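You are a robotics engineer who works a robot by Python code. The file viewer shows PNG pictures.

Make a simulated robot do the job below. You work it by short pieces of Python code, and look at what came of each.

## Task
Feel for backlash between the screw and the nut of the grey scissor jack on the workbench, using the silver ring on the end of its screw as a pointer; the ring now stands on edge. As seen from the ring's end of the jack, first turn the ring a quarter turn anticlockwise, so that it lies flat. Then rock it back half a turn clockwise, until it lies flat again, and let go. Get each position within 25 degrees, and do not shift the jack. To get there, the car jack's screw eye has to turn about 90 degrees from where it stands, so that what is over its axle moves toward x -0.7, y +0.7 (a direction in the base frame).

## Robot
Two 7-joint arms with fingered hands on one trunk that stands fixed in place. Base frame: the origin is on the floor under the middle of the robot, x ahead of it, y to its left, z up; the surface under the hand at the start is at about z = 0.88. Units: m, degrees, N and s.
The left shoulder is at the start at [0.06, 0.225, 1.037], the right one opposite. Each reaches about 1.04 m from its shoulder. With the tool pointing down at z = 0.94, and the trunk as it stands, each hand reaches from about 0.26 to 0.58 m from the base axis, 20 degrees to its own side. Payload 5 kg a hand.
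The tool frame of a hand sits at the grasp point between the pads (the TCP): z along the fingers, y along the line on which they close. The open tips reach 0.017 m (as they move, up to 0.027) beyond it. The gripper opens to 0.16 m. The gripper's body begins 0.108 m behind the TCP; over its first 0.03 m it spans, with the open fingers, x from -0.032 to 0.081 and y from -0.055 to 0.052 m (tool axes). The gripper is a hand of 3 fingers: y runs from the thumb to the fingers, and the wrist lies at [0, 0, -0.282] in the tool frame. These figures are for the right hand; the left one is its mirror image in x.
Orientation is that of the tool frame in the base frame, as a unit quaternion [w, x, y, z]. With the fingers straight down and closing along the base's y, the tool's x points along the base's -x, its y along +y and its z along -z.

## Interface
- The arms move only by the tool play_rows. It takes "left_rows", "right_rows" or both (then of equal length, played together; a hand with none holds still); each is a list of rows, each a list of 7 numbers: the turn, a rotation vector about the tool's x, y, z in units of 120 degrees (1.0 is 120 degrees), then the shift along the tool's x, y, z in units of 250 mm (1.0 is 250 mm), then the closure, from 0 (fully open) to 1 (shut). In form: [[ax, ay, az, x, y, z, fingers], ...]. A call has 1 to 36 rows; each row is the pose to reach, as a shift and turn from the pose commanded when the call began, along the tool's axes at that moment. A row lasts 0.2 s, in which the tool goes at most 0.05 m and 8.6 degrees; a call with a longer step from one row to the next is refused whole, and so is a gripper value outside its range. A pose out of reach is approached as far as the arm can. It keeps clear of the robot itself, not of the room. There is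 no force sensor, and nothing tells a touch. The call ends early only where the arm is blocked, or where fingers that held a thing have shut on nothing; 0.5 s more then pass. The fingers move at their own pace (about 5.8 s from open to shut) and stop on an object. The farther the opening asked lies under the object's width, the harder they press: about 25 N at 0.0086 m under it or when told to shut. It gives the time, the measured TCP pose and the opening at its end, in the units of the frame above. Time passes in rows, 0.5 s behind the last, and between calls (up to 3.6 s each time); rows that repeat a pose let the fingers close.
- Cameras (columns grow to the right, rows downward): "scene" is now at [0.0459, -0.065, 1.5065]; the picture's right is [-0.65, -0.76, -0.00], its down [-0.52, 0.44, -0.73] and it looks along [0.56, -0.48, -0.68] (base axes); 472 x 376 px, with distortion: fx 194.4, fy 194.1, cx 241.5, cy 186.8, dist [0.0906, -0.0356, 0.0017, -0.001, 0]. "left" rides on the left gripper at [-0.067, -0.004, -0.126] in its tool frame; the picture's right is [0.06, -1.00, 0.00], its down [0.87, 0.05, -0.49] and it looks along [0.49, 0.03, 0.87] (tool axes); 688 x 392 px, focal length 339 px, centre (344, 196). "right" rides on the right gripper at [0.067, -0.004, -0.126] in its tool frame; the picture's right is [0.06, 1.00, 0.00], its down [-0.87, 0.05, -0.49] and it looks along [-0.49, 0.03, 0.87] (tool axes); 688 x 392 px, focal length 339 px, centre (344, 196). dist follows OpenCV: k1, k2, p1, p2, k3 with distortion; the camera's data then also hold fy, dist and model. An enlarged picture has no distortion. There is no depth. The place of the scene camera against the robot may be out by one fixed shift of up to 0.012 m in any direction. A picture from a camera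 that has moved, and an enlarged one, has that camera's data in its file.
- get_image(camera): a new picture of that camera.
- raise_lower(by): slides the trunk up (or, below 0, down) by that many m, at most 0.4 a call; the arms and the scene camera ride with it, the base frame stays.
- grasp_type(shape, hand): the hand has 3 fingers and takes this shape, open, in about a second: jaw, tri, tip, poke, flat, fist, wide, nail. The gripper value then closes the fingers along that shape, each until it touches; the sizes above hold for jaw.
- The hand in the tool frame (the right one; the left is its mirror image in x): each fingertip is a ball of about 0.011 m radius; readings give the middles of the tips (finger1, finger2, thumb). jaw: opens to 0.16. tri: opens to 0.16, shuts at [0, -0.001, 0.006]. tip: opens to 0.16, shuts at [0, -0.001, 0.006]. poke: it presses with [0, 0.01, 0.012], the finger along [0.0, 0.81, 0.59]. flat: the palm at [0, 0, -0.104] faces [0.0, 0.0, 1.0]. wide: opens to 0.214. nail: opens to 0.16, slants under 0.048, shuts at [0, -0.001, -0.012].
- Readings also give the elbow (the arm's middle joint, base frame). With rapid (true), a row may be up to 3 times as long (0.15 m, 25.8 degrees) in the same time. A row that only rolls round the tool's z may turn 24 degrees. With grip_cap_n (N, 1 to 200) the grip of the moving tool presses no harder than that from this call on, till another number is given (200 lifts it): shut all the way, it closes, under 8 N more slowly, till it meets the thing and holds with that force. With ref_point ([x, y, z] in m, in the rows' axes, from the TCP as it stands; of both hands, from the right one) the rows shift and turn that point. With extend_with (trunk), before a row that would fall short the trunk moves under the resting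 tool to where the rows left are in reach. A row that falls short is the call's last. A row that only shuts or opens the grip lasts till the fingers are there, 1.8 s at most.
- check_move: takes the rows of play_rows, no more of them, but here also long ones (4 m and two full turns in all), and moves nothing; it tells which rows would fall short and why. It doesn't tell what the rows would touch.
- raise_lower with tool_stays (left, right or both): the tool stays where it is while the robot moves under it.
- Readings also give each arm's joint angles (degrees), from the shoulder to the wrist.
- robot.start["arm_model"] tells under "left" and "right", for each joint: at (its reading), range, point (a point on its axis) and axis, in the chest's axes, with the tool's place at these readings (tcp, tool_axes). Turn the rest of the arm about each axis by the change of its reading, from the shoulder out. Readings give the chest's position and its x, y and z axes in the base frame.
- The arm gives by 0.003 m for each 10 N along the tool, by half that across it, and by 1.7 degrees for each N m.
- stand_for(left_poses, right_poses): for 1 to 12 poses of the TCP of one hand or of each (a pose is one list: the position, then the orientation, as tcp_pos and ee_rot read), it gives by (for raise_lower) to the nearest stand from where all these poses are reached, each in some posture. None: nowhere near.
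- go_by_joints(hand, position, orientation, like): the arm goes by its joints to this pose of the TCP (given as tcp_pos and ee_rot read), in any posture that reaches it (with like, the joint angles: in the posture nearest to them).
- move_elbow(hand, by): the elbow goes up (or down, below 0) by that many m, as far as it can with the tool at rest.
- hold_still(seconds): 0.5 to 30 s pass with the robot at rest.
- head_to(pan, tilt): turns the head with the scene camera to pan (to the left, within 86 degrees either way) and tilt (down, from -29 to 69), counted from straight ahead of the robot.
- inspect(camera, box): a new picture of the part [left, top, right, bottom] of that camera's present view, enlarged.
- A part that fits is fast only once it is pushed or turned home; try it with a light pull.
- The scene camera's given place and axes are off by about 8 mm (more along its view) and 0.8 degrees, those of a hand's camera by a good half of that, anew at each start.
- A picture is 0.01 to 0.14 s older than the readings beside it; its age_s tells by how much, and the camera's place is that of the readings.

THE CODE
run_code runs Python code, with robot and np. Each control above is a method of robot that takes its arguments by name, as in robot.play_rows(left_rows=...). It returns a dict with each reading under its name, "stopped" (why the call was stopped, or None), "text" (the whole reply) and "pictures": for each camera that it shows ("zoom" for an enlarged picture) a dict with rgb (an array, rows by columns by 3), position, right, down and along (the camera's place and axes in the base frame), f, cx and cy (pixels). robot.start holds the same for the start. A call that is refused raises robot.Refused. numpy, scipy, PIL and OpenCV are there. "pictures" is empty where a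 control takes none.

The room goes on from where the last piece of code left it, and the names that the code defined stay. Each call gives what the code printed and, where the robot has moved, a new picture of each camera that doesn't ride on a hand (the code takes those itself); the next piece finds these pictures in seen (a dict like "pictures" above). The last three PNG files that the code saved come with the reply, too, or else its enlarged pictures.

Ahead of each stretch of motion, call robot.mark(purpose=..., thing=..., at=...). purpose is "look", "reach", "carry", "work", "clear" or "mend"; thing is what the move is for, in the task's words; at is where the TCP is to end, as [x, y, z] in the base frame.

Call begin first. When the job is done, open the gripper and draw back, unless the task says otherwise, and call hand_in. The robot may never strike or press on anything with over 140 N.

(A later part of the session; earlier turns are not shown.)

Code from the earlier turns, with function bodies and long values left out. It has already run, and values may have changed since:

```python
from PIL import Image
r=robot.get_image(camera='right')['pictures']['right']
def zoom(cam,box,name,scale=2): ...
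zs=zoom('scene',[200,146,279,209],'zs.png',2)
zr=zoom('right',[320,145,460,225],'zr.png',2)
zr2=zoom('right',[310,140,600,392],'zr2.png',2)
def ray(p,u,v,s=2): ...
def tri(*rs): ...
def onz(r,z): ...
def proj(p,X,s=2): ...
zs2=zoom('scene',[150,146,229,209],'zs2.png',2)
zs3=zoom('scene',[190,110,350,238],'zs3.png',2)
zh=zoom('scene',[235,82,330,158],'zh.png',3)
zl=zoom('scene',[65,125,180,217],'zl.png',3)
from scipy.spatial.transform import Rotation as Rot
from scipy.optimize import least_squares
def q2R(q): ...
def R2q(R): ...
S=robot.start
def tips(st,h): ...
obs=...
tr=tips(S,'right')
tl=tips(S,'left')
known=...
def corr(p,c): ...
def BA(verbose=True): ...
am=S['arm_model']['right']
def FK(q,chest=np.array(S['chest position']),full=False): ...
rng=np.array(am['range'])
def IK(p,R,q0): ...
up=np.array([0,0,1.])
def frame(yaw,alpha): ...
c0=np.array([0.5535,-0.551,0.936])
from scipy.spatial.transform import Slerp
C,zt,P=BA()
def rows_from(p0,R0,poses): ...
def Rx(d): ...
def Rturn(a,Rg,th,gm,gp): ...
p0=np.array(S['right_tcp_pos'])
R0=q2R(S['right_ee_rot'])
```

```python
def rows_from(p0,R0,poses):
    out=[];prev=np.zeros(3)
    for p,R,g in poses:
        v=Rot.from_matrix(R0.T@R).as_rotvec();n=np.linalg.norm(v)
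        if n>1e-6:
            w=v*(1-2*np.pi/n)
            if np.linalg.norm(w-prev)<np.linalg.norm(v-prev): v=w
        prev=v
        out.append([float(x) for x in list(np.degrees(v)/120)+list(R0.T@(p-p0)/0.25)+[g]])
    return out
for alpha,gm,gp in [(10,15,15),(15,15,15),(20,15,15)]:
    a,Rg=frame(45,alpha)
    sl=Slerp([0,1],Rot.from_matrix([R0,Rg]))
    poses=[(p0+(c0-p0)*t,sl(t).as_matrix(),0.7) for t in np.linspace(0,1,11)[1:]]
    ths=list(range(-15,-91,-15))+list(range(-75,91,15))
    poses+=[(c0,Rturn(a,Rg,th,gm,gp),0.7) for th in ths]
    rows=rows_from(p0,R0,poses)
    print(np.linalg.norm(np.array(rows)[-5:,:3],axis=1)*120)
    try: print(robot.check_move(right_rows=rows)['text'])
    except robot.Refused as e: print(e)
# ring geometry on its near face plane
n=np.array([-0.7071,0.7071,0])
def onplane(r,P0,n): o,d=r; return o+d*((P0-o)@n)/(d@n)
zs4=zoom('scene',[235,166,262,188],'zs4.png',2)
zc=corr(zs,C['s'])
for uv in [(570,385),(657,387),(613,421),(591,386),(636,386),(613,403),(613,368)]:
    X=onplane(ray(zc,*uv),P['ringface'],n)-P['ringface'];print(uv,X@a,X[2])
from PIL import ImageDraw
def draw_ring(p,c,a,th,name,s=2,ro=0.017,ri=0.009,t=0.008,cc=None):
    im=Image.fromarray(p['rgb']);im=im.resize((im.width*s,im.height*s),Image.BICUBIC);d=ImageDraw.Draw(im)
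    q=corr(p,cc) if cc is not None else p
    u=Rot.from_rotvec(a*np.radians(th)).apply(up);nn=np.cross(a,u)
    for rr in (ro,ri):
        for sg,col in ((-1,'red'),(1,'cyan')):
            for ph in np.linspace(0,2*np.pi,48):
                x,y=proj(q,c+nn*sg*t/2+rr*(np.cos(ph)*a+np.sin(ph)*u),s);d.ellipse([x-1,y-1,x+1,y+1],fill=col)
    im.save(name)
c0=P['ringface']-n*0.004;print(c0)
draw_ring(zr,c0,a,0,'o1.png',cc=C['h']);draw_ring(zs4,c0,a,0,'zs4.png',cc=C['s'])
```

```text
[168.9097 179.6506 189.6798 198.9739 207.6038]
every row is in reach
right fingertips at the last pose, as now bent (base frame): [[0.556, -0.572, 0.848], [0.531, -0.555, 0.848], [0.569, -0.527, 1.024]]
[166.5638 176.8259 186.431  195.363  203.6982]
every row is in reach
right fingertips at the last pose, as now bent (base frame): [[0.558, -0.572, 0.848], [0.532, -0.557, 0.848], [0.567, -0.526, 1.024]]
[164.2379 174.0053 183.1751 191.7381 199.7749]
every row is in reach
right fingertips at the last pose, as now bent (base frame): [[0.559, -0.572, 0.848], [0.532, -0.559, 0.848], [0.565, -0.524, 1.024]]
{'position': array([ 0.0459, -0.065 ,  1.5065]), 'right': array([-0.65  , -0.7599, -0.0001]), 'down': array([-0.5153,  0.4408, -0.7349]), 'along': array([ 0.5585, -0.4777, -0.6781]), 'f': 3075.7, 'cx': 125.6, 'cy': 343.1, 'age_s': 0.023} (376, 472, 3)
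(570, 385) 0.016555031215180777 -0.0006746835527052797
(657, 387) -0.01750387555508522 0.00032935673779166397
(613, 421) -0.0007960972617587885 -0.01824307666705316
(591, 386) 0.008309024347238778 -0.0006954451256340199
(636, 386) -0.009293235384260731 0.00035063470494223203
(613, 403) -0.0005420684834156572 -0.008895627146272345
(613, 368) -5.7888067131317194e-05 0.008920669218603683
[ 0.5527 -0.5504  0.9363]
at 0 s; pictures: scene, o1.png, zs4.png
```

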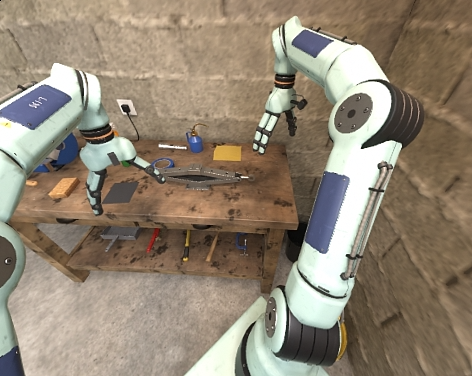

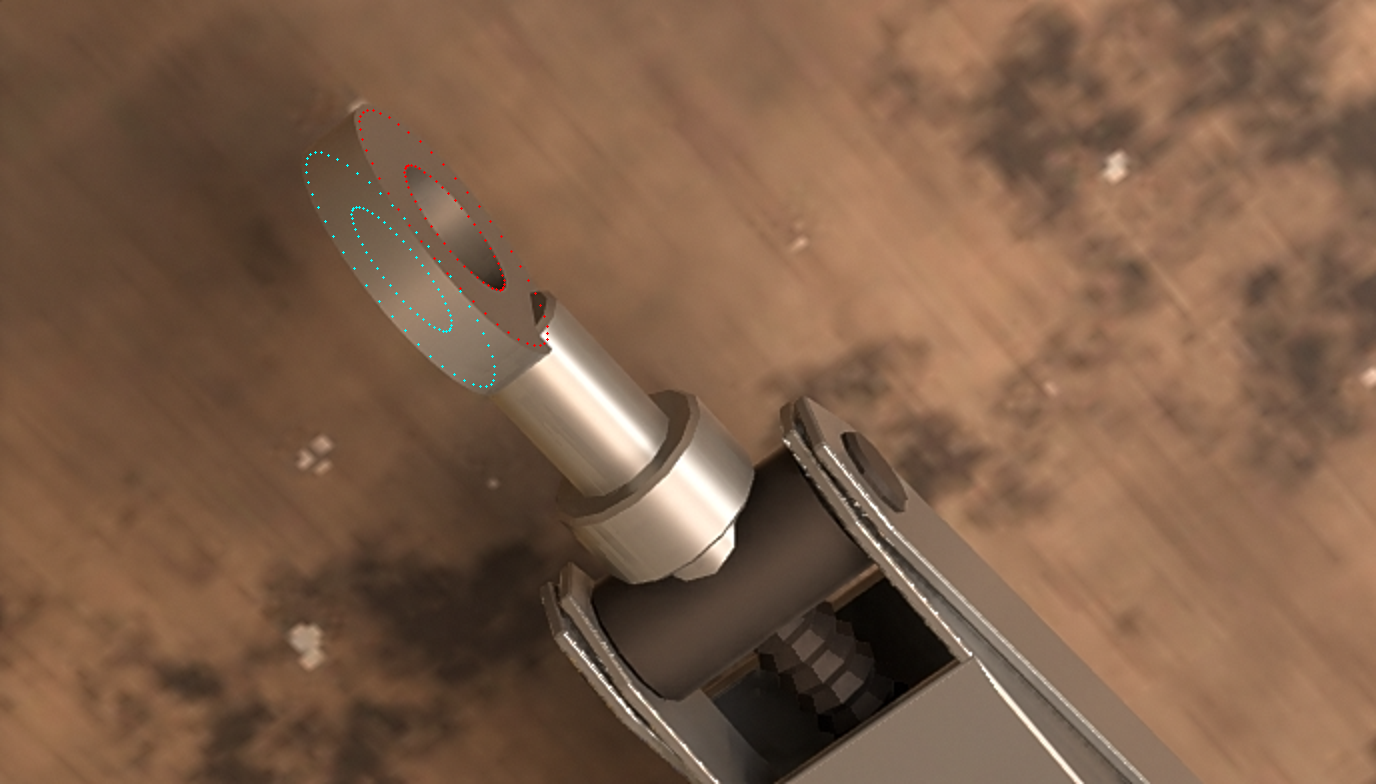

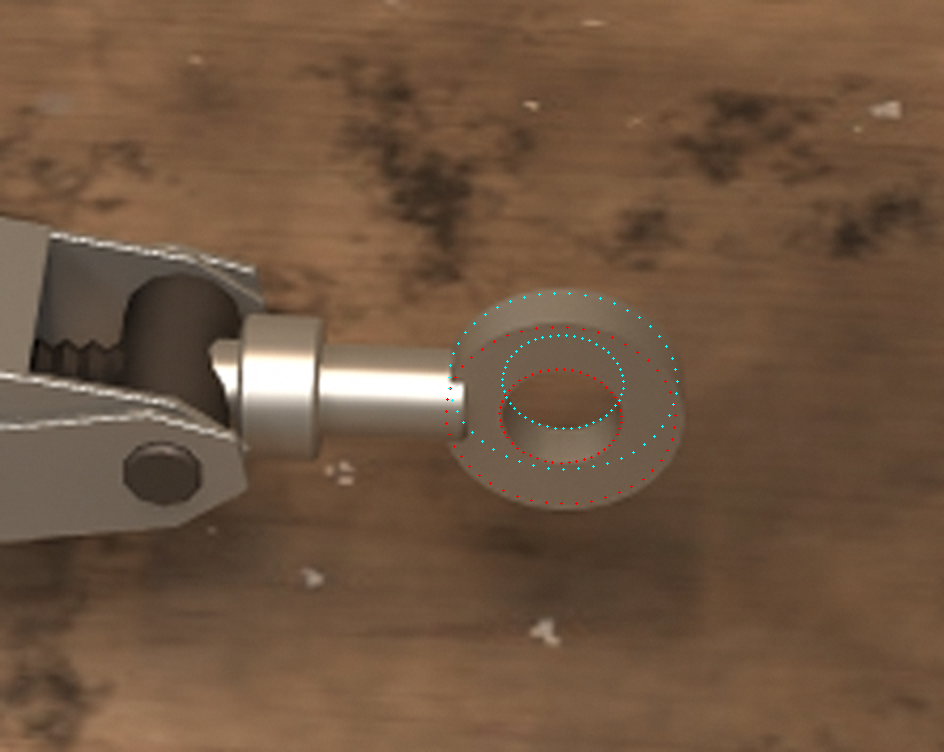

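```python
a,Rg=frame(45,15)
pre=c0-Rg[:,2]*0.055
sl=Slerp([0,1],Rot.from_matrix([R0,Rg]))
N=26
def ease(t,k=0.18):
    v=1/(1-k)
    return v*t*t/(2*k) if t<k else (1-v*(1-t)**2/(2*k) if t>1-k else v*(t-k/2))
poses=[]
mid=pre-Rg[:,2]*0.07+up*0.03
for i in range(1,N+1):
    t=ease(i/N)
    p=(1-t)**2*p0+2*t*(1-t)*mid+t*t*pre
    poses.append((p,sl(t).as_matrix(),min(0.82,0.82*i/24)))
q=np.array(S['right_joint angles'],float);low=[]
for p,R,g in poses:
    q,e=IK(p,R,q);pts=FK(q,full=True)[2];w=max(0.065,0.104-0.08*g)
    box=np.array([[x,y,z] for x in(-.035,.035) for y in(-w,w) for z in(-.167,.017)])@R.T+p
    low.append((box[:,2].min(),(pts@a).min()))
print(np.min(low,0))
assert np.min(low,0)[0]>0.9
robot.mark(purpose='reach',thing='silver ring on the end of the screw',at=[float(x) for x in pre])
st=robot.play_rows(right_rows=rows_from(p0,R0,poses));print(st['text'])
cmd=(pre,Rg)
r1=robot.get_image(camera='right')['pictures']['right']
Image.fromarray(r1['rgb']).resize((1376,784),Image.BICUBIC).save('r1.png')
s1=zoom('scene',[225,140,320,216],'s1.png',3)
```

```text
[ 0.9123 -0.3273]
time_s: 5.7
left_tcp_pos: [0.5968, -0.0876, 1.1045]
left_ee_rot: [0.001, 0.0, 1.0, 0.0]
left_width: 0.1596
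left_shape: jaw
left_fingertips: [[-0.0142, 0.0906, 0.0063], [0.0153, 0.0906, 0.0065], [-0.0003, -0.0923, 0.0046]]
left_joint angles: [-43.8, 48.1, -14.3, 52.3, -42.6, 111.9, 87.0]
left_elbow: [0.3033, 0.1024, 1.3337]
right_tcp_pos: [0.5146, -0.5885, 0.9495]
right_ee_rot: [-0.233, 0.732, 0.305, 0.563]
right_width: 0.0286
right_shape: jaw
right_fingertips: [[0.0144, 0.024, 0.0058], [-0.0153, 0.0237, 0.0061], [0.0002, -0.0259, 0.0051]]
right_joint angles: [61.5, 34.2, -3.2, 84.0, 26.7, 106.5, -81.2]
right_elbow: [0.1809, -0.5433, 1.2475]
right joints allow a turn about the tool's z of: [300.0, -160.0]
trunk travel left (down, up): [-0.425, 0.165]
chest position: [0.0009, -0.0009, 1.0362]
chest axes: [[1.0, 0.0, -0.0001], [0.0, 1.0, 0.0004], [0.0001, -0.0004, 1.0]]
head pan, tilt: [-40.6, 42.7]
{'position': array([ 0.0459, -0.0653,  1.5065]), 'right': array([-0.6503, -0.7597, -0.0002]), 'down': array([-0.5152,  0.4412, -0.7348]), 'along': array([ 0.5583, -0.4777, -0.6783]), 'f': 965.3, 'cx': 84.2, 'cy': 231.7, 'age_s': 0.036} (376, 472, 3)
at 6 s; pictures: scene, r1.png, s1.png
```

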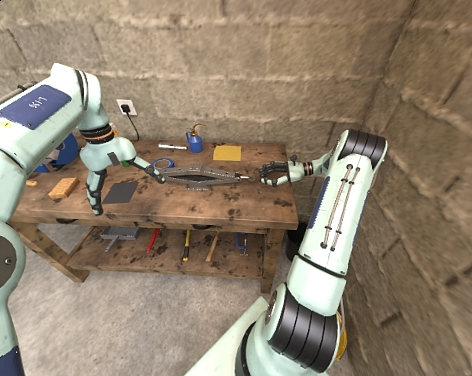

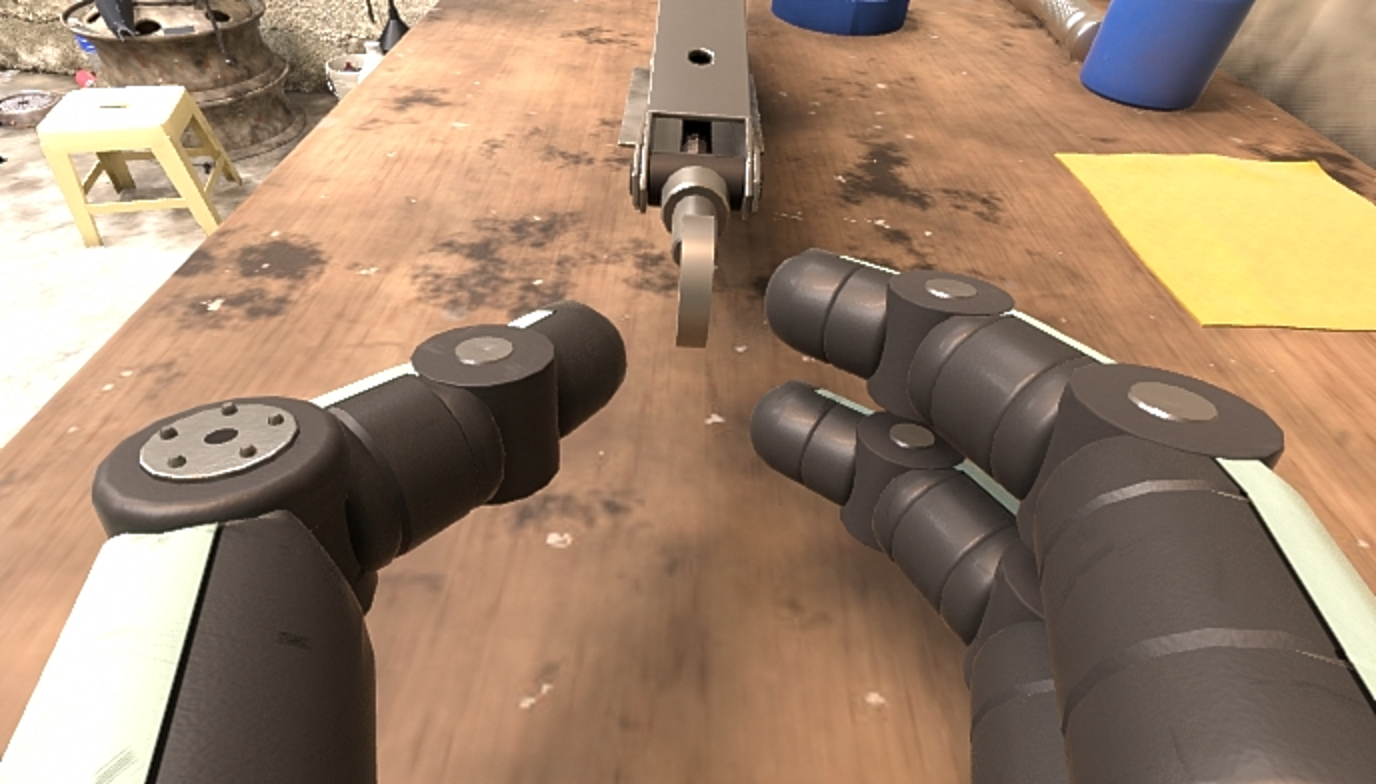

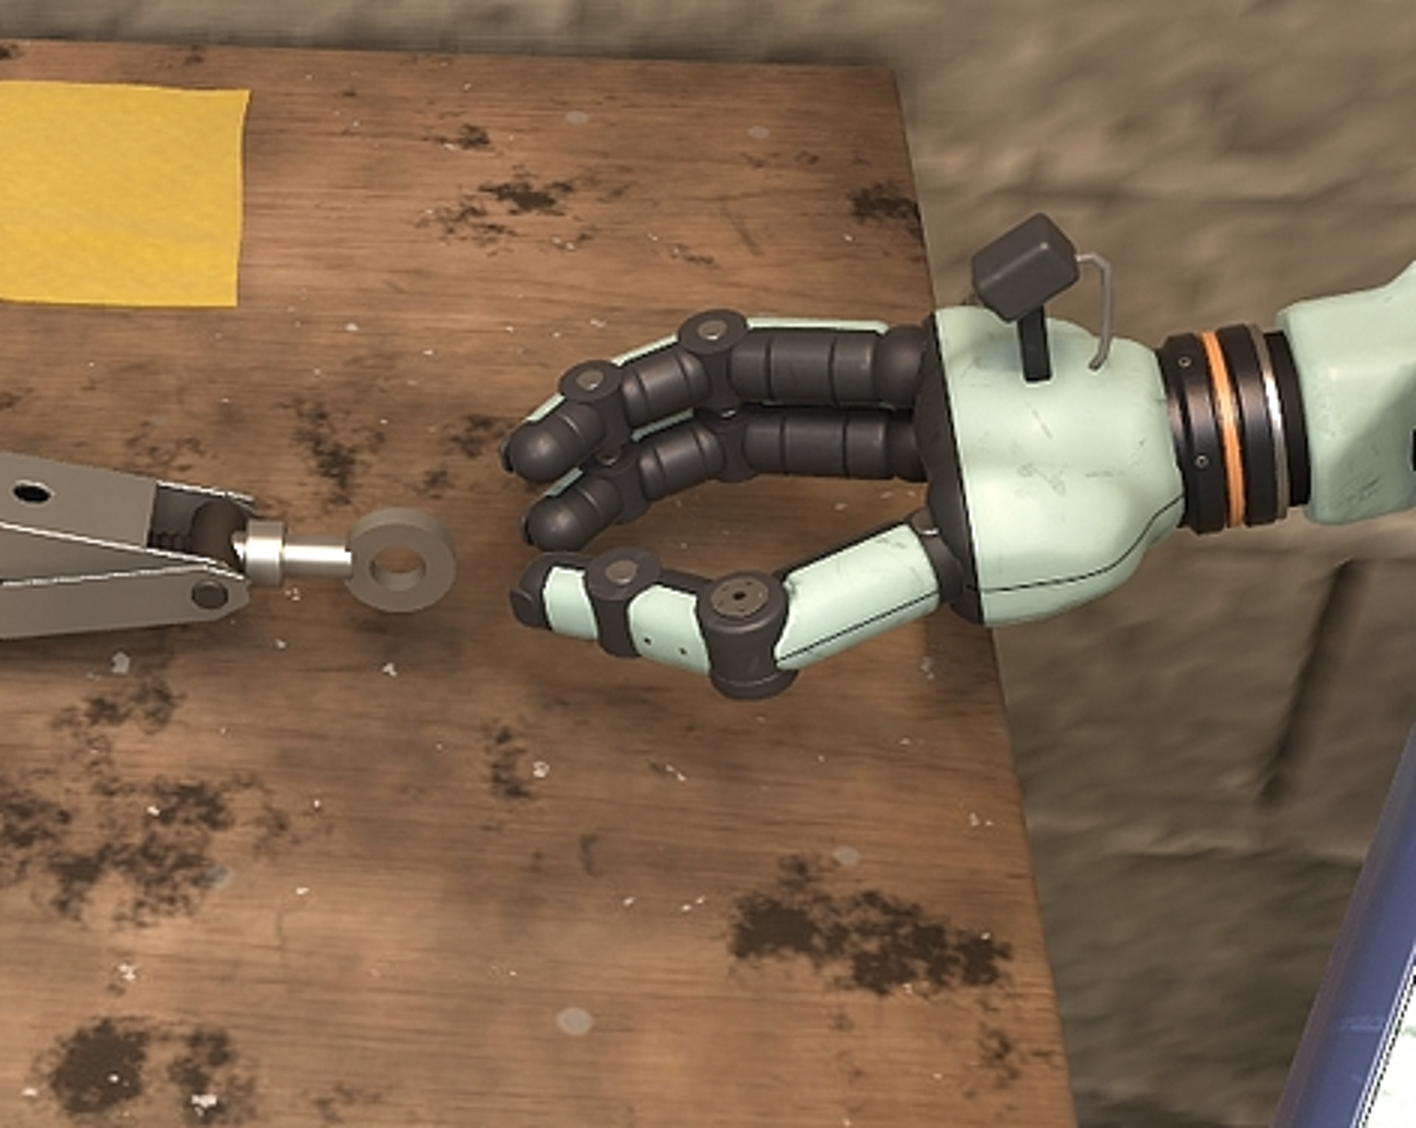

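```python
t1=tips(st,'right')
print(proj(corr(s1,C['s']),t1,3));print(proj(corr(r1,C['h']),t1,2))
r1z=zoom('right',[260,100,436,200],'r1z.png',2)
draw_ring(r1z,c0,a,0,'r1z.png',ro=0.018,cc=C['h'])
def draw_balls(p,pts,cc,name,s,rad=0.011):
    im=Image.fromarray(p['rgb']);im=im.resize((im.width*s,im.height*s),Image.BICUBIC);d=ImageDraw.Draw(im);q=corr(p,cc)
    for X in pts:
        v=X-q['position'];v/=np.linalg.norm(v);e1=np.cross(v,up);e1/=np.linalg.norm(e1);e2=np.cross(v,e1)
        for ph in np.linspace(0,2*np.pi,48):
            x,y=proj(q,X+rad*(np.cos(ph)*e1+np.sin(ph)*e2),s);d.ellipse([x-1,y-1,x+1,y+1],fill='lime')
    im.save(name)
draw_balls(r1,t1,C['h'],'b1.png',2)
s1z=zoom('scene',[243,164,283,196],'b2.png',3)
draw_balls(s1z,t1,C['s'],'b2.png',3);print(proj(corr(s1z,C['s']),t1,3))
```

```text
[[544.9248 455.6757]
 [562.4576 528.2241]
 [556.0204 591.6989]]
[[801.9476 299.4538]
 [781.6572 421.2034]
 [559.9146 349.6949]]
{'position': array([ 0.4368, -0.6604,  1.0466]), 'right': array([ 0.718 , -0.6932,  0.0631]), 'down': array([-0.4538, -0.5349, -0.7127]), 'along': array([ 0.5279,  0.4831, -0.6987]), 'f': 1323.7, 'cx': 328.4, 'cy': 375.8, 'age_s': 0.034} (392, 688, 3)
{'position': array([ 0.0459, -0.0653,  1.5065]), 'right': array([-0.6503, -0.7597, -0.0002]), 'down': array([-0.5152,  0.4412, -0.7348]), 'along': array([ 0.5583, -0.4777, -0.6783]), 'f': 2285.5, 'cx': -16.3, 'cy': 268.2, 'age_s': 0.036} (376, 472, 3)
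[[641.8574 236.3576]
 [683.3692 408.1273]
 [668.128  558.4139]]
at 6 s; pictures: r1z.png, b1.png, b2.png
```

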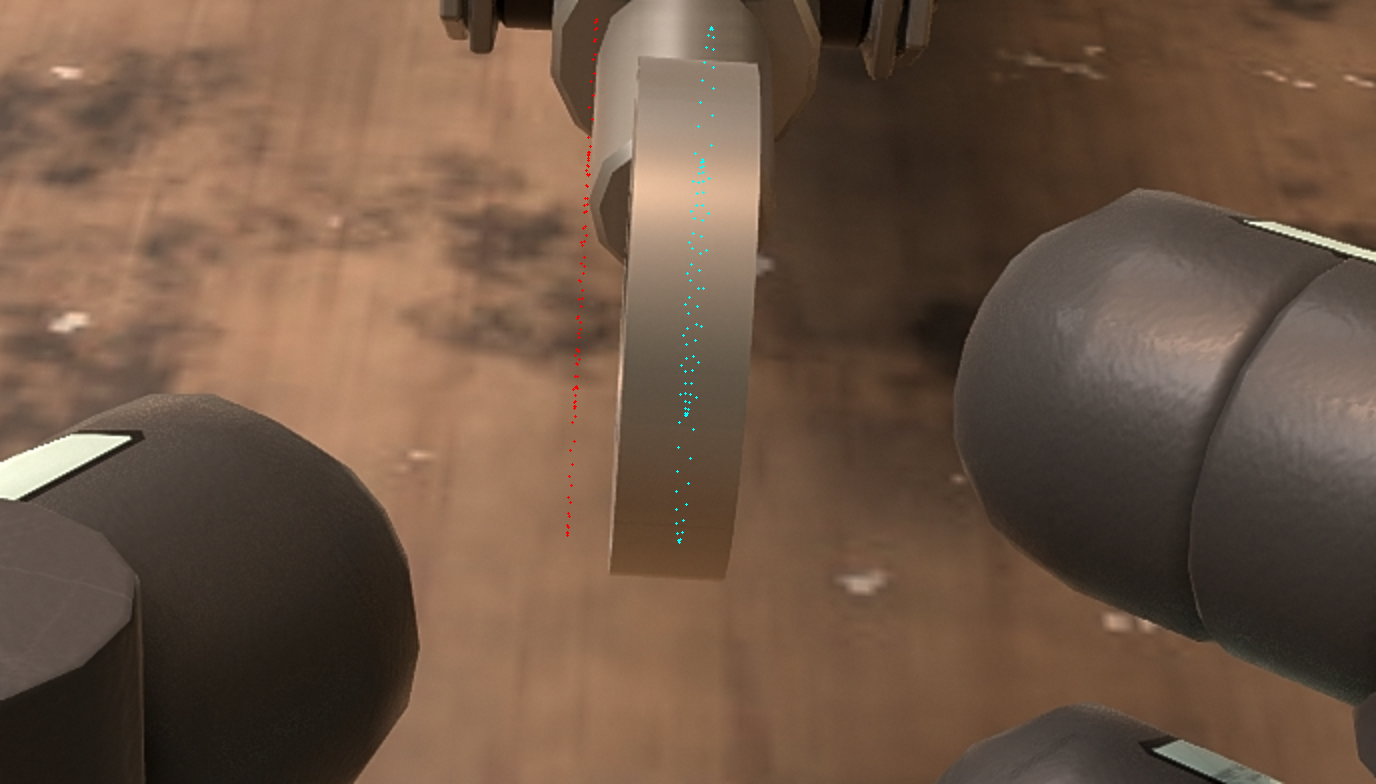

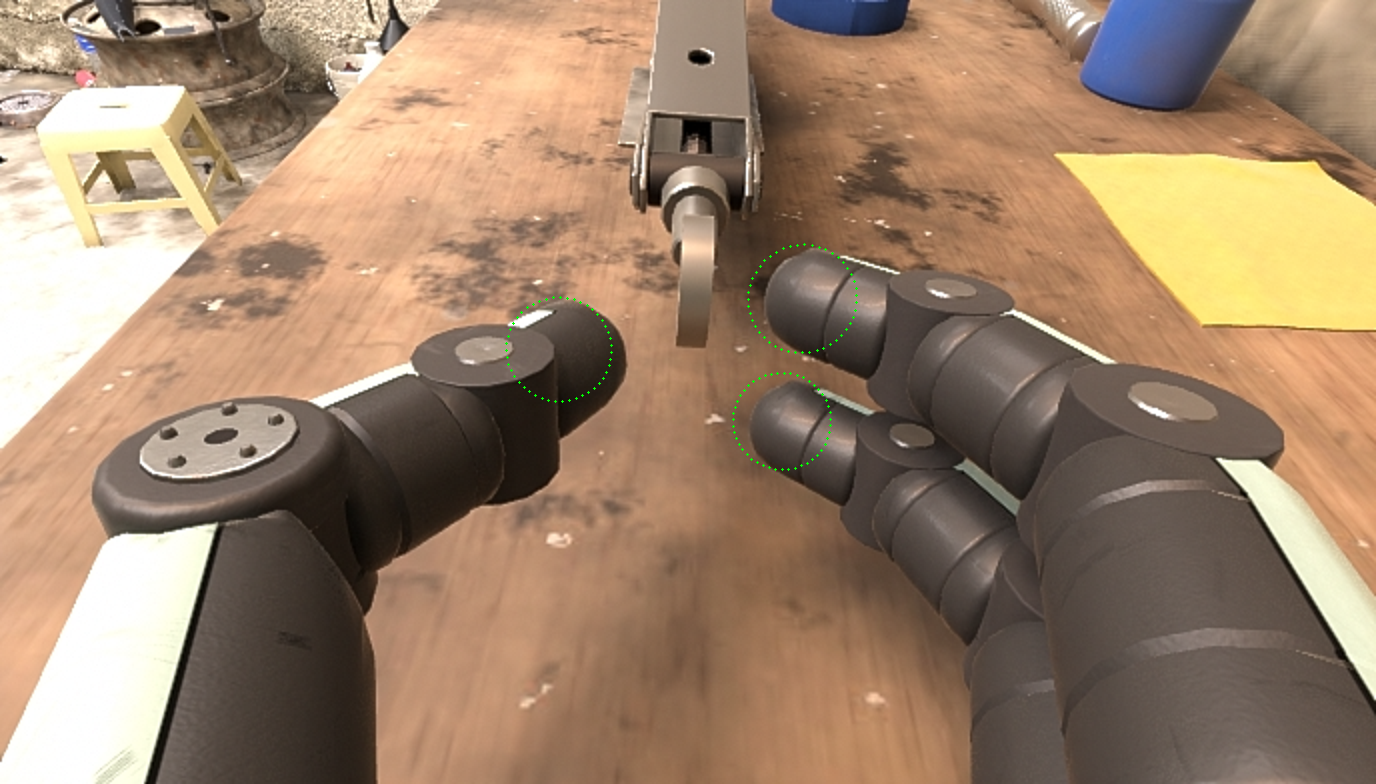

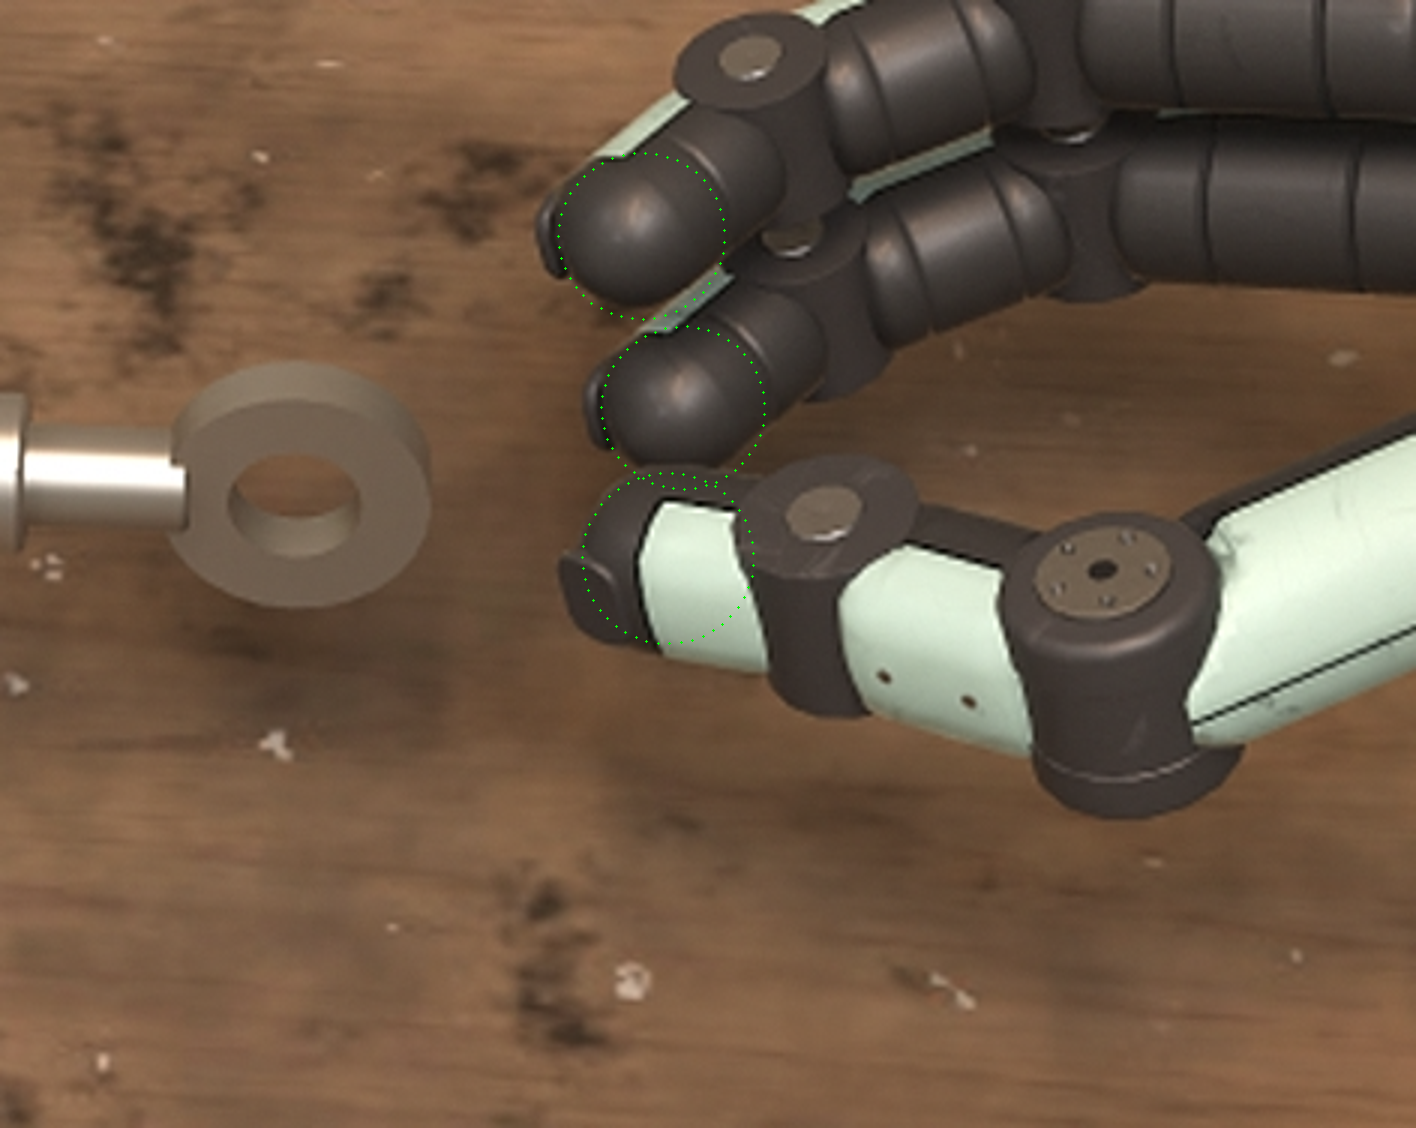

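```python
obs['ringface']+=[('h',r1z,625,316,2),('s',s1z,295,504,3)]
obs['hole1']+=[('h',r1,701,57,2)]
obs['top1']+=[('h',r1,648,111,2)];obs['top2']+=[('h',r1,750,116,2)]
obs['Tcloth1']+=[('h',r1,1203,324,2)];obs['Tcloth2']+=[('h',r1,1056,154,2)]
obs['base1']+=[('h',r1,619,144,2)];obs['base2']+=[('h',r1,633,68,2)]
obs['Tsp5']=[('s',s1z,276,744,3),('h',r1,714,418,2)]
obs['Tsp3']+=[('h',r1,558,540,2),('s',s1z,631,981,3)]
obs['fDIP']=[('s',s1z,750,58,3),('h',r1,951,288,2)]
obs['fPIP']=[('s',s1,712,329,3),('h',r1,1172,400,2)]
obs['tDIP']=[('s',s1z,824,512,3),('h',r1,484,350,2)]
obs['tPIP']=[('s',s1z,1102,570,3),('h',r1,221,436,2)]
known+=[(t1[0],'h',r1,815,301,2,0.0005),(t1[1],'h',r1,796,427,2,0.0005),(t1[2],'h',r1,571,357,2,0.0005),
(t1[0],'s',s1z,635,230,3,0.0006),(t1[1],'s',s1z,677,401,3,0.0006),(t1[2],'s',s1z,668,554,3,0.0008),
(tr[0],'h',r,1134,320,2,0.001),(tr[1],'h',r,1083,445,2,0.001),(tr[2],'h',r,249,340,2,0.001)]
C,zt,P=BA()
pT=np.array(st['right_tcp_pos']);RT=q2R(st['right_ee_rot'])
for k in ['fDIP','fPIP','tDIP','tPIP','ringface']: print(k,RT.T@(P[k]-pT))
rc=corr(r1,C['h'])
for k,uv in [('fPIP',(1283,437)),('fDIP',(1013,302)),('tDIP',(412,360))]:
    print(k,'edge',RT.T@(onplane(ray(rc,*uv),P[k]-RT[:,0]*0.001,RT[:,0])-pT))
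print('tPIP edge',RT.T@(onplane(ray(rc,93,495),P['tPIP']-RT[:,0]*0.004,RT[:,0])-pT))
for k in obs: print(k,[np.round(proj(corr(p,C[c]),P[k],s)-[u,v],1) for c,p,u,v,s in obs[k]])
for Pk,c,p,u,v,s,sig in known: print(c,np.round(proj(corr(p,C[c]),Pk,s)-[u,v],1))
c0=P['ringface']-n*0.004
for k in ['hole1','hole2','hole3']:
    d=P[k]-c0;print(np.degrees(np.arctan2(d[1],d[0])))
print(c0,c0[2]-zt,pT-pre)
```

```text
cost 14.49718519815806 max 1.8250472591953617
scene [-0.0034 -0.009  -0.013 ] [ 0.2468 -0.1729  0.2956] hand [-0.0011 -0.0005  0.0054] [0.0204 0.0874 0.2248] table 0.8789659404170043
ringface [ 0.55   -0.5491  0.9348]
pin [ 0.5791 -0.4958  0.9349]
hole1 [ 0.6346 -0.4705  0.9557]
hole2 [ 0.6841 -0.4212  0.967 ]
hole3 [ 0.7905 -0.3147  0.9677]
Tcloth1 [ 0.7549 -0.6548  0.8795]
Tcloth2 [ 0.8646 -0.5415  0.8795]
Tcloth3 [ 0.8729 -0.7625  0.8788]
base1 [ 0.6688 -0.3805  0.8801]
base2 [ 0.7499 -0.2993  0.8803]
top1 [ 0.5957 -0.4843  0.9493]
top2 [ 0.6199 -0.5082  0.9495]
sad1 [ 0.6965 -0.3719  0.9846]
sad2 [ 0.7336 -0.4071  0.9842]
Tsp1 [ 0.57   -0.6605  0.8789]
Tsp2 [ 0.4126 -0.4947  0.8789]
Tsp3 [ 0.4945 -0.5619  0.8789]
Tsp5 [ 0.5614 -0.5578  0.879 ]
fDIP [ 0.5417 -0.6223  0.9771]
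fPIP [ 0.5247 -0.6585  0.9883]
tDIP [ 0.4787 -0.5727  0.9652]
tPIP [ 0.4395 -0.5792  0.9774]
fDIP [ 0.0253  0.0431 -0.0118]
fPIP [ 0.0264  0.0566 -0.051 ]
tDIP [ 0.0116 -0.0366 -0.0177]
tPIP [ 0.0151 -0.0597 -0.052 ]
ringface [-0.0006 -0.0027  0.0549]
fPIP edge [ 0.0254  0.0665 -0.0569]
fDIP edge [ 0.0243  0.0533 -0.0143]
tDIP edge [ 0.0106 -0.0478 -0.0209]
tPIP edge [ 0.0111 -0.071  -0.0594]
ringface [array([ 0.1, -1. ]), array([ 2.2, -1.5]), array([0.7, 0.1]), array([ 0.6, -1.6])]
pin [array([0.4, 0.3]), array([0.1, 0.3])]
hole1 [array([ 1.9, -0.1]), array([0.7, 0. ]), array([0.4, 0.1])]
hole2 [array([0.1, 0.2]), array([0., 0.])]
hole3 [array([-0.6, -1.4]), array([-0. , -0.3])]
Tcloth1 [array([-1.4,  0.7]), array([-0.3, -0. ]), array([-0. ,  0.1])]
Tcloth2 [array([-1.1, -1.1]), array([-0.5,  0.1]), array([-0.5,  0.4])]
Tcloth3 [array([0.5, 0.1]), array([0.2, 0.3])]
base1 [array([-1.9,  0.8]), array([-0.8, -0.4]), array([-0.2, -0.6])]
base2 [array([-0.7, -2. ]), array([ 0.5, -0.9]), array([ 0.7, -0. ])]
top1 [array([-1.6,  0.6]), array([-0.7, -1.7]), array([ 0.2, -0.3])]
top2 [array([ 0.7, -2.3]), array([-0.8,  2.3]), array([-2.6,  0.7])]
sad1 [array([0.3, 0.5]), array([0. , 0.1])]
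sad2 [array([1.2, 2.6]), array([0. , 0.5])]
Tsp1 [array([ 0.9, -0.6]), array([0.2, 0.1])]
Tsp2 [array([ 0.9, -0.4]), array([0.4, 0.3])]
Tsp3 [array([ 0.5, -0.2]), array([ 0.7, -0.5]), array([ 0.3, -0.1]), array([ 2. , -1.8])]
Tsp5 [array([-1. , -1.4]), array([-0.1,  0.1])]
fDIP [array([0. , 0.1]), array([ 0., -0.])]
fPIP [array([0.2, 1.8]), array([ 0. , -0.1])]
tDIP [array([0.5, 0.6]), array([ 0., -0.])]
tPIP [array([-0.8, -0.6]), array([-0.,  0.])]
s [-1.5  0.1]
s [ 2.6 -3.3]
s [-4.  -1.2]
s [0.4 0.6]
s [-4.6 -0. ]
h [-0.2  1.5]
h [-2.8 -1.3]
h [-2.4 -2.8]
s [1.3 1.2]
s [0.7 1.7]
s [-4.6 -0.8]
h [3.7 1.9]
h [ 5.6 -0. ]
h [8.5 7.1]
44.88623893404083
44.889511596549056
44.94741110658328
[ 0.5528 -0.5519  0.9348] 0.05583297465409032 [-0.0005 -0.0005 -0.001 ]
at 6 s; pictures: none, as the robot has not moved
```

```python
off=np.array([0.0004,0.0004,0.0009])   # commanded minus measured
a,Rg=frame(44.9,15)
pg=c0-Rg@np.array([0,-0.0015,0.0052])
poses=[(cmd[0]+(pg+off-cmd[0])*ease(i/6,0.3),Rg,0.82+0.04*i/6) for i in range(1,7)]+[(pg+off,Rg,1.0)]
robot.mark(purpose='reach',thing='silver ring on the end of the screw',at=[float(x) for x in pg])
st=robot.play_rows(right_rows=rows_from(*cmd,poses),grip_cap_n=15);cmd=(pg+off,Rg)
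def rep(st):
    print({k:st[k] for k in ['stopped','time_s','right_tcp_pos','right_ee_rot','right_width','right_fingertips','right_joint angles','chest position']})
    print('pose err',np.array(st['right_tcp_pos'])+off-cmd[0],np.degrees(Rot.from_matrix(cmd[1].T@q2R(st['right_ee_rot'])).as_rotvec()))
    print('tips (along, right, up) from ring centre',(tips(st,'right')-c0)@np.stack([a,np.cross(a,up),up],1))
print(st['text']);rep(st)
def look(th,tag):
    h=robot.inspect(camera='right',box=[200,70,488,234])['pictures']['zoom']
    s=robot.inspect(camera='scene',box=[228,155,288,203])['pictures']['zoom']
    draw_ring(h,c0,a,th,tag+'h.png',ro=0.018,cc=C['h']);draw_ring(s,c0,a,th,tag+'s.png',s=3,ro=0.018,cc=C['s'])
    return h,s
h2,s2=look(0,'g')
```

```text
time_s: 8.9
left_tcp_pos: [0.5968, -0.0873, 1.1046]
left_ee_rot: [0.001, -0.001, 1.0, 0.0]
left_width: 0.1596
left_shape: jaw
left_fingertips: [[-0.0142, 0.0906, 0.0063], [0.0153, 0.0906, 0.0065], [-0.0003, -0.0923, 0.0046]]
left_joint angles: [-43.8, 48.1, -14.3, 52.3, -42.6, 111.9, 87.0]
left_elbow: [0.3033, 0.1024, 1.3337]
right_tcp_pos: [0.5493, -0.5544, 0.9372]
right_ee_rot: [-0.232, 0.733, 0.305, 0.562]
right_width: 0.0017
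right_shape: jaw
right_fingertips: [[0.0155, 0.0108, 0.0064], [-0.015, 0.0095, 0.0055], [-0.0002, -0.0121, 0.0041]]
right_joint angles: [57.1, 34.8, -3.2, 87.0, 32.2, 99.7, -79.3]
right_elbow: [0.2002, -0.5379, 1.2487]
right joints allow a turn about the tool's z of: [300.0, -170.0]
trunk travel left (down, up): [-0.425, 0.165]
chest position: [0.0009, -0.0007, 1.0362]
chest axes: [[1.0, 0.0001, -0.0001], [-0.0001, 1.0, 0.0002], [0.0001, -0.0002, 1.0]]
head pan, tilt: [-40.6, 42.7]
{'stopped': None, 'time_s': 8.9, 'right_tcp_pos': [0.5493, -0.5544, 0.9372], 'right_ee_rot': [-0.232, 0.733, 0.305, 0.562], 'right_width': 0.0017, 'right_fingertips': [[0.0155, 0.0108, 0.0064], [-0.015, 0.0095, 0.0055], [-0.0002, -0.0121, 0.0041]], 'right_joint angles': [57.1, 34.8, -3.2, 87.0, 32.2, 99.7, -79.3], 'chest position': [0.0009, -0.0007, 1.0362]}
pose err [-0.001   0.0022  0.0011] [ 0.1194 -0.1085 -0.1928]
tips (along, right, up) from ring centre [[ 0.006   0.01    0.0157]
 [-0.0028  0.0088 -0.0135]
 [-0.0004 -0.0129  0.0011]]
at 9 s; pictures: scene, gh.png, gs.png
```

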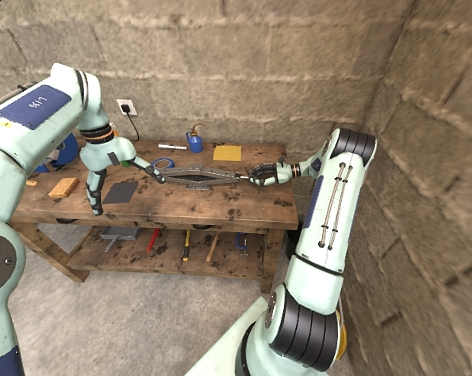

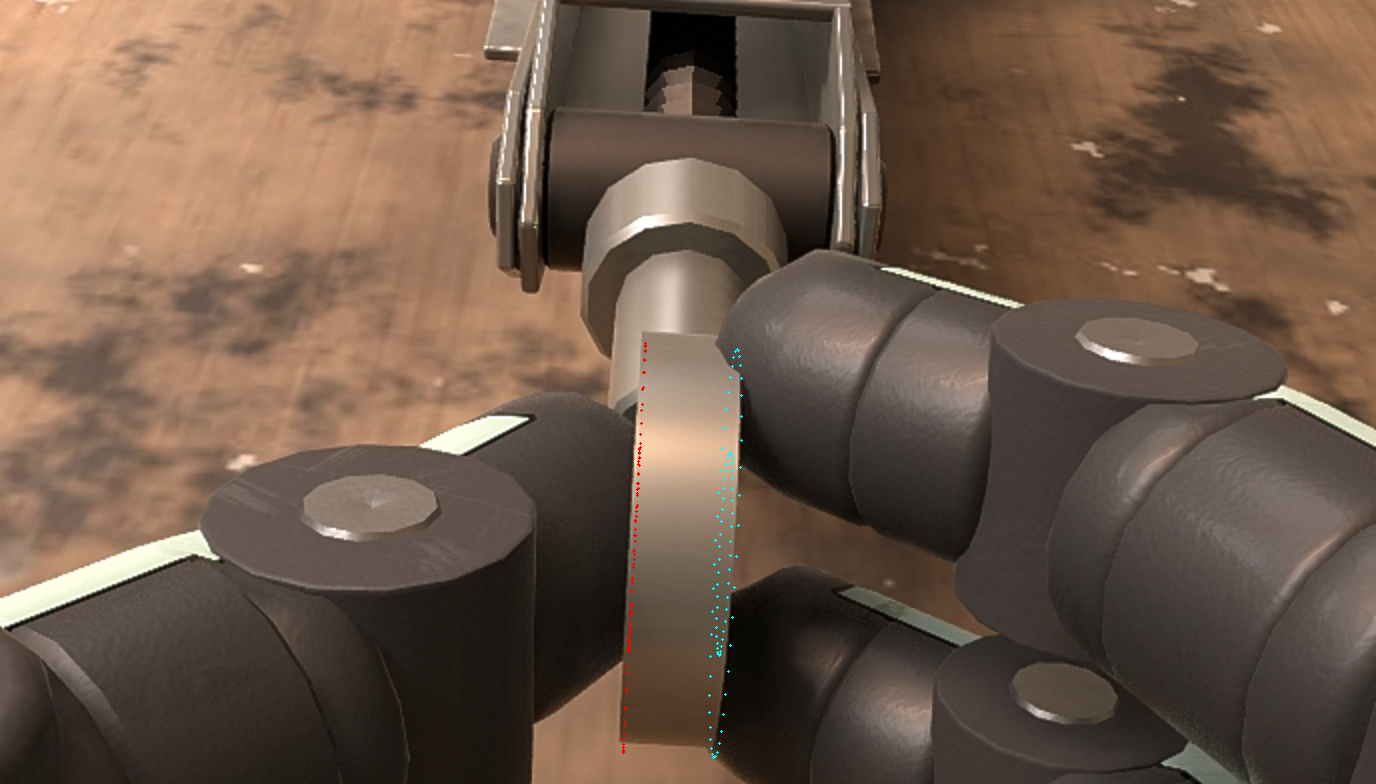

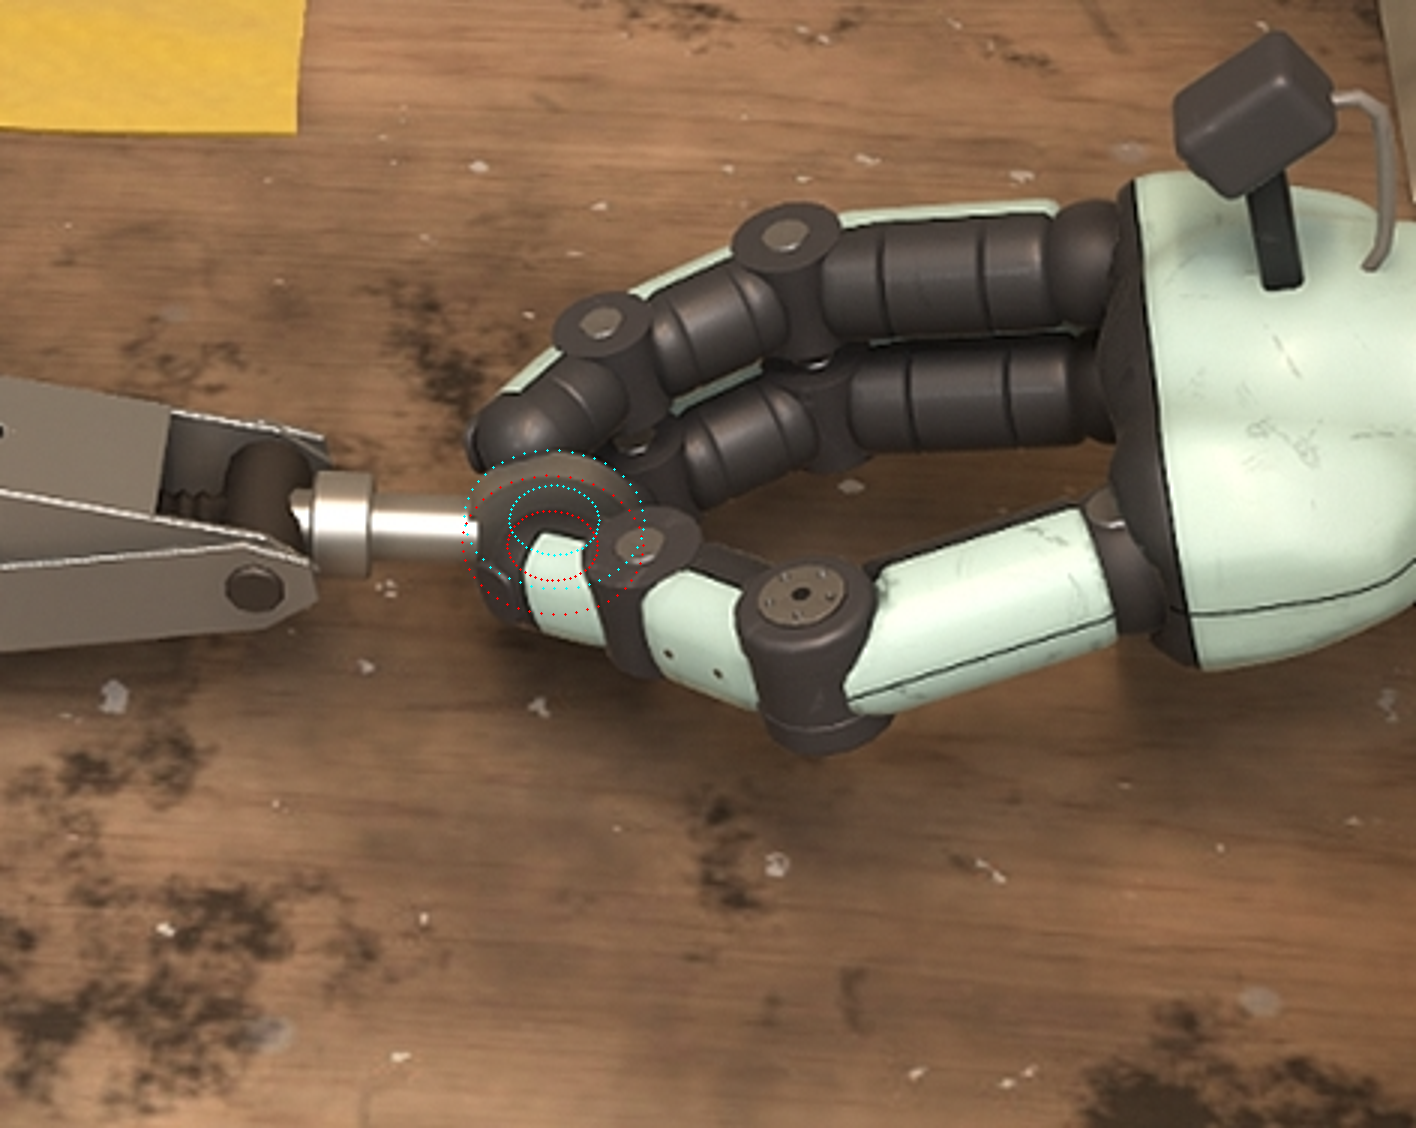

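```python
import cv2
def rewarp(p,ref):
    # view p resampled into view ref (same camera place)
    K=lambda q:np.array([[q['f'],0,q['cx']],[0,q['f'],q['cy']],[0,0,1]])
    H=K(ref)@np.linalg.inv(K(p))
    return cv2.warpPerspective(p['rgb'],H,ref['rgb'].shape[1::-1],flags=cv2.INTER_CUBIC)
def shift(A,B,box):
    x0,y0,x1,y1=box;g=lambda I:cv2.cvtColor(I,cv2.COLOR_RGB2GRAY).astype(np.float32)
    W=np.array([[1,0,x0],[0,1,y0]],np.float32)
    cc,W=cv2.findTransformECC(g(A)[y0:y1,x0:x1],g(B),W,cv2.MOTION_TRANSLATION,(3,100,1e-5),None,3)
    return (W[:,2]-[x0,y0]).round(2),round(cc,2)
def jack_shift():
    p=robot.inspect(camera='scene',box=[200,146,279,209])['pictures']['zoom']
    for nm,b in [('end',(145,150,240,220)),('base',(2,215,65,270)),('cloth',(70,60,110,95))]:
        try: print(nm,shift(zs['rgb'],p['rgb'],b),'px of 0.8 mm')
        except Exception as e: print(nm,'no match')
jack_shift()
for pic,pp,RR in [(r,p0,R0),(r1,pT,RT),(h2,np.array(st['right_tcp_pos']),q2R(st['right_ee_rot']))]:
    print(RR.T@(pic['position']-pp))
pT2=np.array(st['right_tcp_pos']);RT2=q2R(st['right_ee_rot'])
sc=corr(s2,C['s'])
for k,uv,x in [('fPIP',(785,234),0.0264),('tPIP',(801,594),0.0151),('fDIP',(599,321),0.0253),('tDIP',(638,543),0.0116)]:
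    print(k,RT2.T@(onplane(ray(sc,*uv,3),pT2+RT2[:,0]*x,RT2[:,0])-pT2))
print('ring in tool',RT2.T@(c0-pT2))
ph=np.linspace(0,2*np.pi,24)
def cyl(y,z,rad,xs): return [[x,y+rad*np.cos(t),z+rad*np.sin(t)] for x in xs for t in ph]
def handpts(extra=0):
    return np.array(cyl(0.049+extra*.7,-0.050,0.012,(-0.0265,0.0265))+cyl(-0.052-extra*.7,-0.049,0.014,(-0.015,0.015))+cyl(0.031+extra,-0.012,0.0105,(-0.0255,0.0255))
      +[[x,y,z] for x in(-0.033,0.033) for y in(-0.057,0.057) for z in(-0.108,-0.167)]+[[0.045*np.cos(t),0.045*np.sin(t),-0.2] for t in ph])
ring_t=np.array([0,-0.001,0.0048]); d1=0.0105
def turnpose(th,gm=18,gp=18):
    Rr=Rot.from_rotvec(a*np.radians(th)).as_matrix()@Rg
    R=Rturn(a,Rg,th,gm,gp)
    piv=np.array([0,-d1*0.7,0])       # the hand rocks about the thumb tip, seated in the hole
    return c0+Rr@piv-R@(ring_t+piv),R
for g in (12,15,18,20):
    print(g,[(th,round(float((handpts()@turnpose(th,g,g)[1].T+turnpose(th,g,g)[0])[:,2].min()-zt)*1000)) for th in (-95,-90,-75,-60,-45,-30,0,30,45,60,75,90,95)])
```

```text
end (array([-0.31, -0.02]), 1.0) px of 0.8 mm
base (array([-0.33,  0.02]), 1.0) px of 0.8 mm
cloth (array([-0.28, -0.01]), 1.0) px of 0.8 mm
[ 0.068  -0.0057 -0.1266]
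[ 0.0666 -0.0042 -0.1273]
[ 0.0673 -0.002  -0.1274]
fPIP [ 0.0264  0.0495 -0.0479]
tPIP [ 0.0151 -0.0493 -0.0488]
fDIP [ 0.0253  0.0326 -0.0098]
tDIP [ 0.0116 -0.0223 -0.016 ]
ring in tool [-0.0012  0.0008  0.0047]
12 [(-95, 0), (-90, 3), (-75, 5), (-60, 9), (-45, 16), (-30, 26), (0, 33), (30, 18), (45, 11), (60, 7), (75, 5), (90, 7), (95, 3)]
15 [(-95, 4), (-90, 6), (-75, 8), (-60, 12), (-45, 18), (-30, 27), (0, 33), (30, 19), (45, 13), (60, 10), (75, 9), (90, 10), (95, 6)]
18 [(-95, 7), (-90, 10), (-75, 11), (-60, 14), (-45, 20), (-30, 28), (0, 33), (30, 19), (45, 15), (60, 13), (75, 12), (90, 14), (95, 10)]
20 [(-95, 9), (-90, 12), (-75, 13), (-60, 16), (-45, 21), (-30, 29), (0, 33), (30, 20), (45, 17), (60, 15), (75, 15), (90, 16), (95, 12)]
at 9 s; pictures: 031_zoom.png
```

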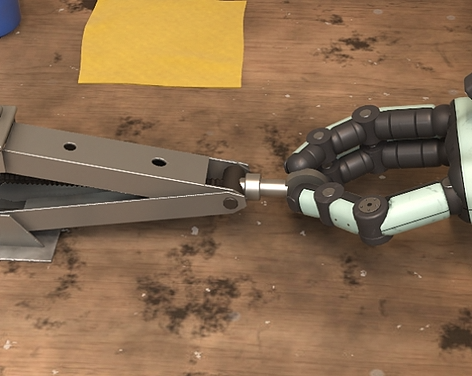

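```python
off=np.array([0.0003,0.0003,0.0005])
N=17
poses=[]
for i in range(1,N+1):
    p,R=turnpose(-90*ease(i/N));poses.append((p+off,R,1.0))
rows=rows_from(*cmd,poses)
ck=robot.check_move(right_rows=rows)['text'];print(ck)
assert 'every row' in ck
robot.mark(purpose='work',thing='silver ring: quarter turn anticlockwise',at=[float(x) for x in poses[-1][0]])
st=robot.play_rows(right_rows=rows);cmd=poses[-1][:2];rep(st)
jack_shift()
h3,s3=look(-90,'a')
```

```text
every row is in reach
right fingertips at the last pose, as now bent (base frame): [[0.551, -0.534, 0.946], [0.566, -0.561, 0.945], [0.551, -0.552, 0.925]]
{'stopped': None, 'time_s': 12.8, 'right_tcp_pos': [0.5498, -0.5531, 0.9395], 'right_ee_rot': [0.295, 0.403, 0.697, 0.515], 'right_width': 0.0017, 'right_fingertips': [[0.0146, 0.0137, 0.007], [-0.015, 0.0095, 0.0055], [0.0001, -0.0128, 0.0049]], 'right_joint angles': [70.0, 27.0, 13.5, 103.4, 48.2, 74.5, -162.8], 'chest position': [0.0004, -0.0006, 1.0363]}
pose err [-0.0013 -0.0002  0.0026] [-0.7922  0.2486  0.1531]
tips (along, right, up) from ring centre [[ 0.0111 -0.0127  0.0158]
 [ 0.001   0.0153  0.0121]
 [-0.0021 -0.0012 -0.009 ]]
end (array([-0.6 , -2.21]), 0.97) px of 0.8 mm
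base (array([-0.68,  0.18]), 0.99) px of 0.8 mm
cloth (array([-0.48,  0.09]), 1.0) px of 0.8 mm
at 13 s; pictures: scene, ah.png, as.png
```

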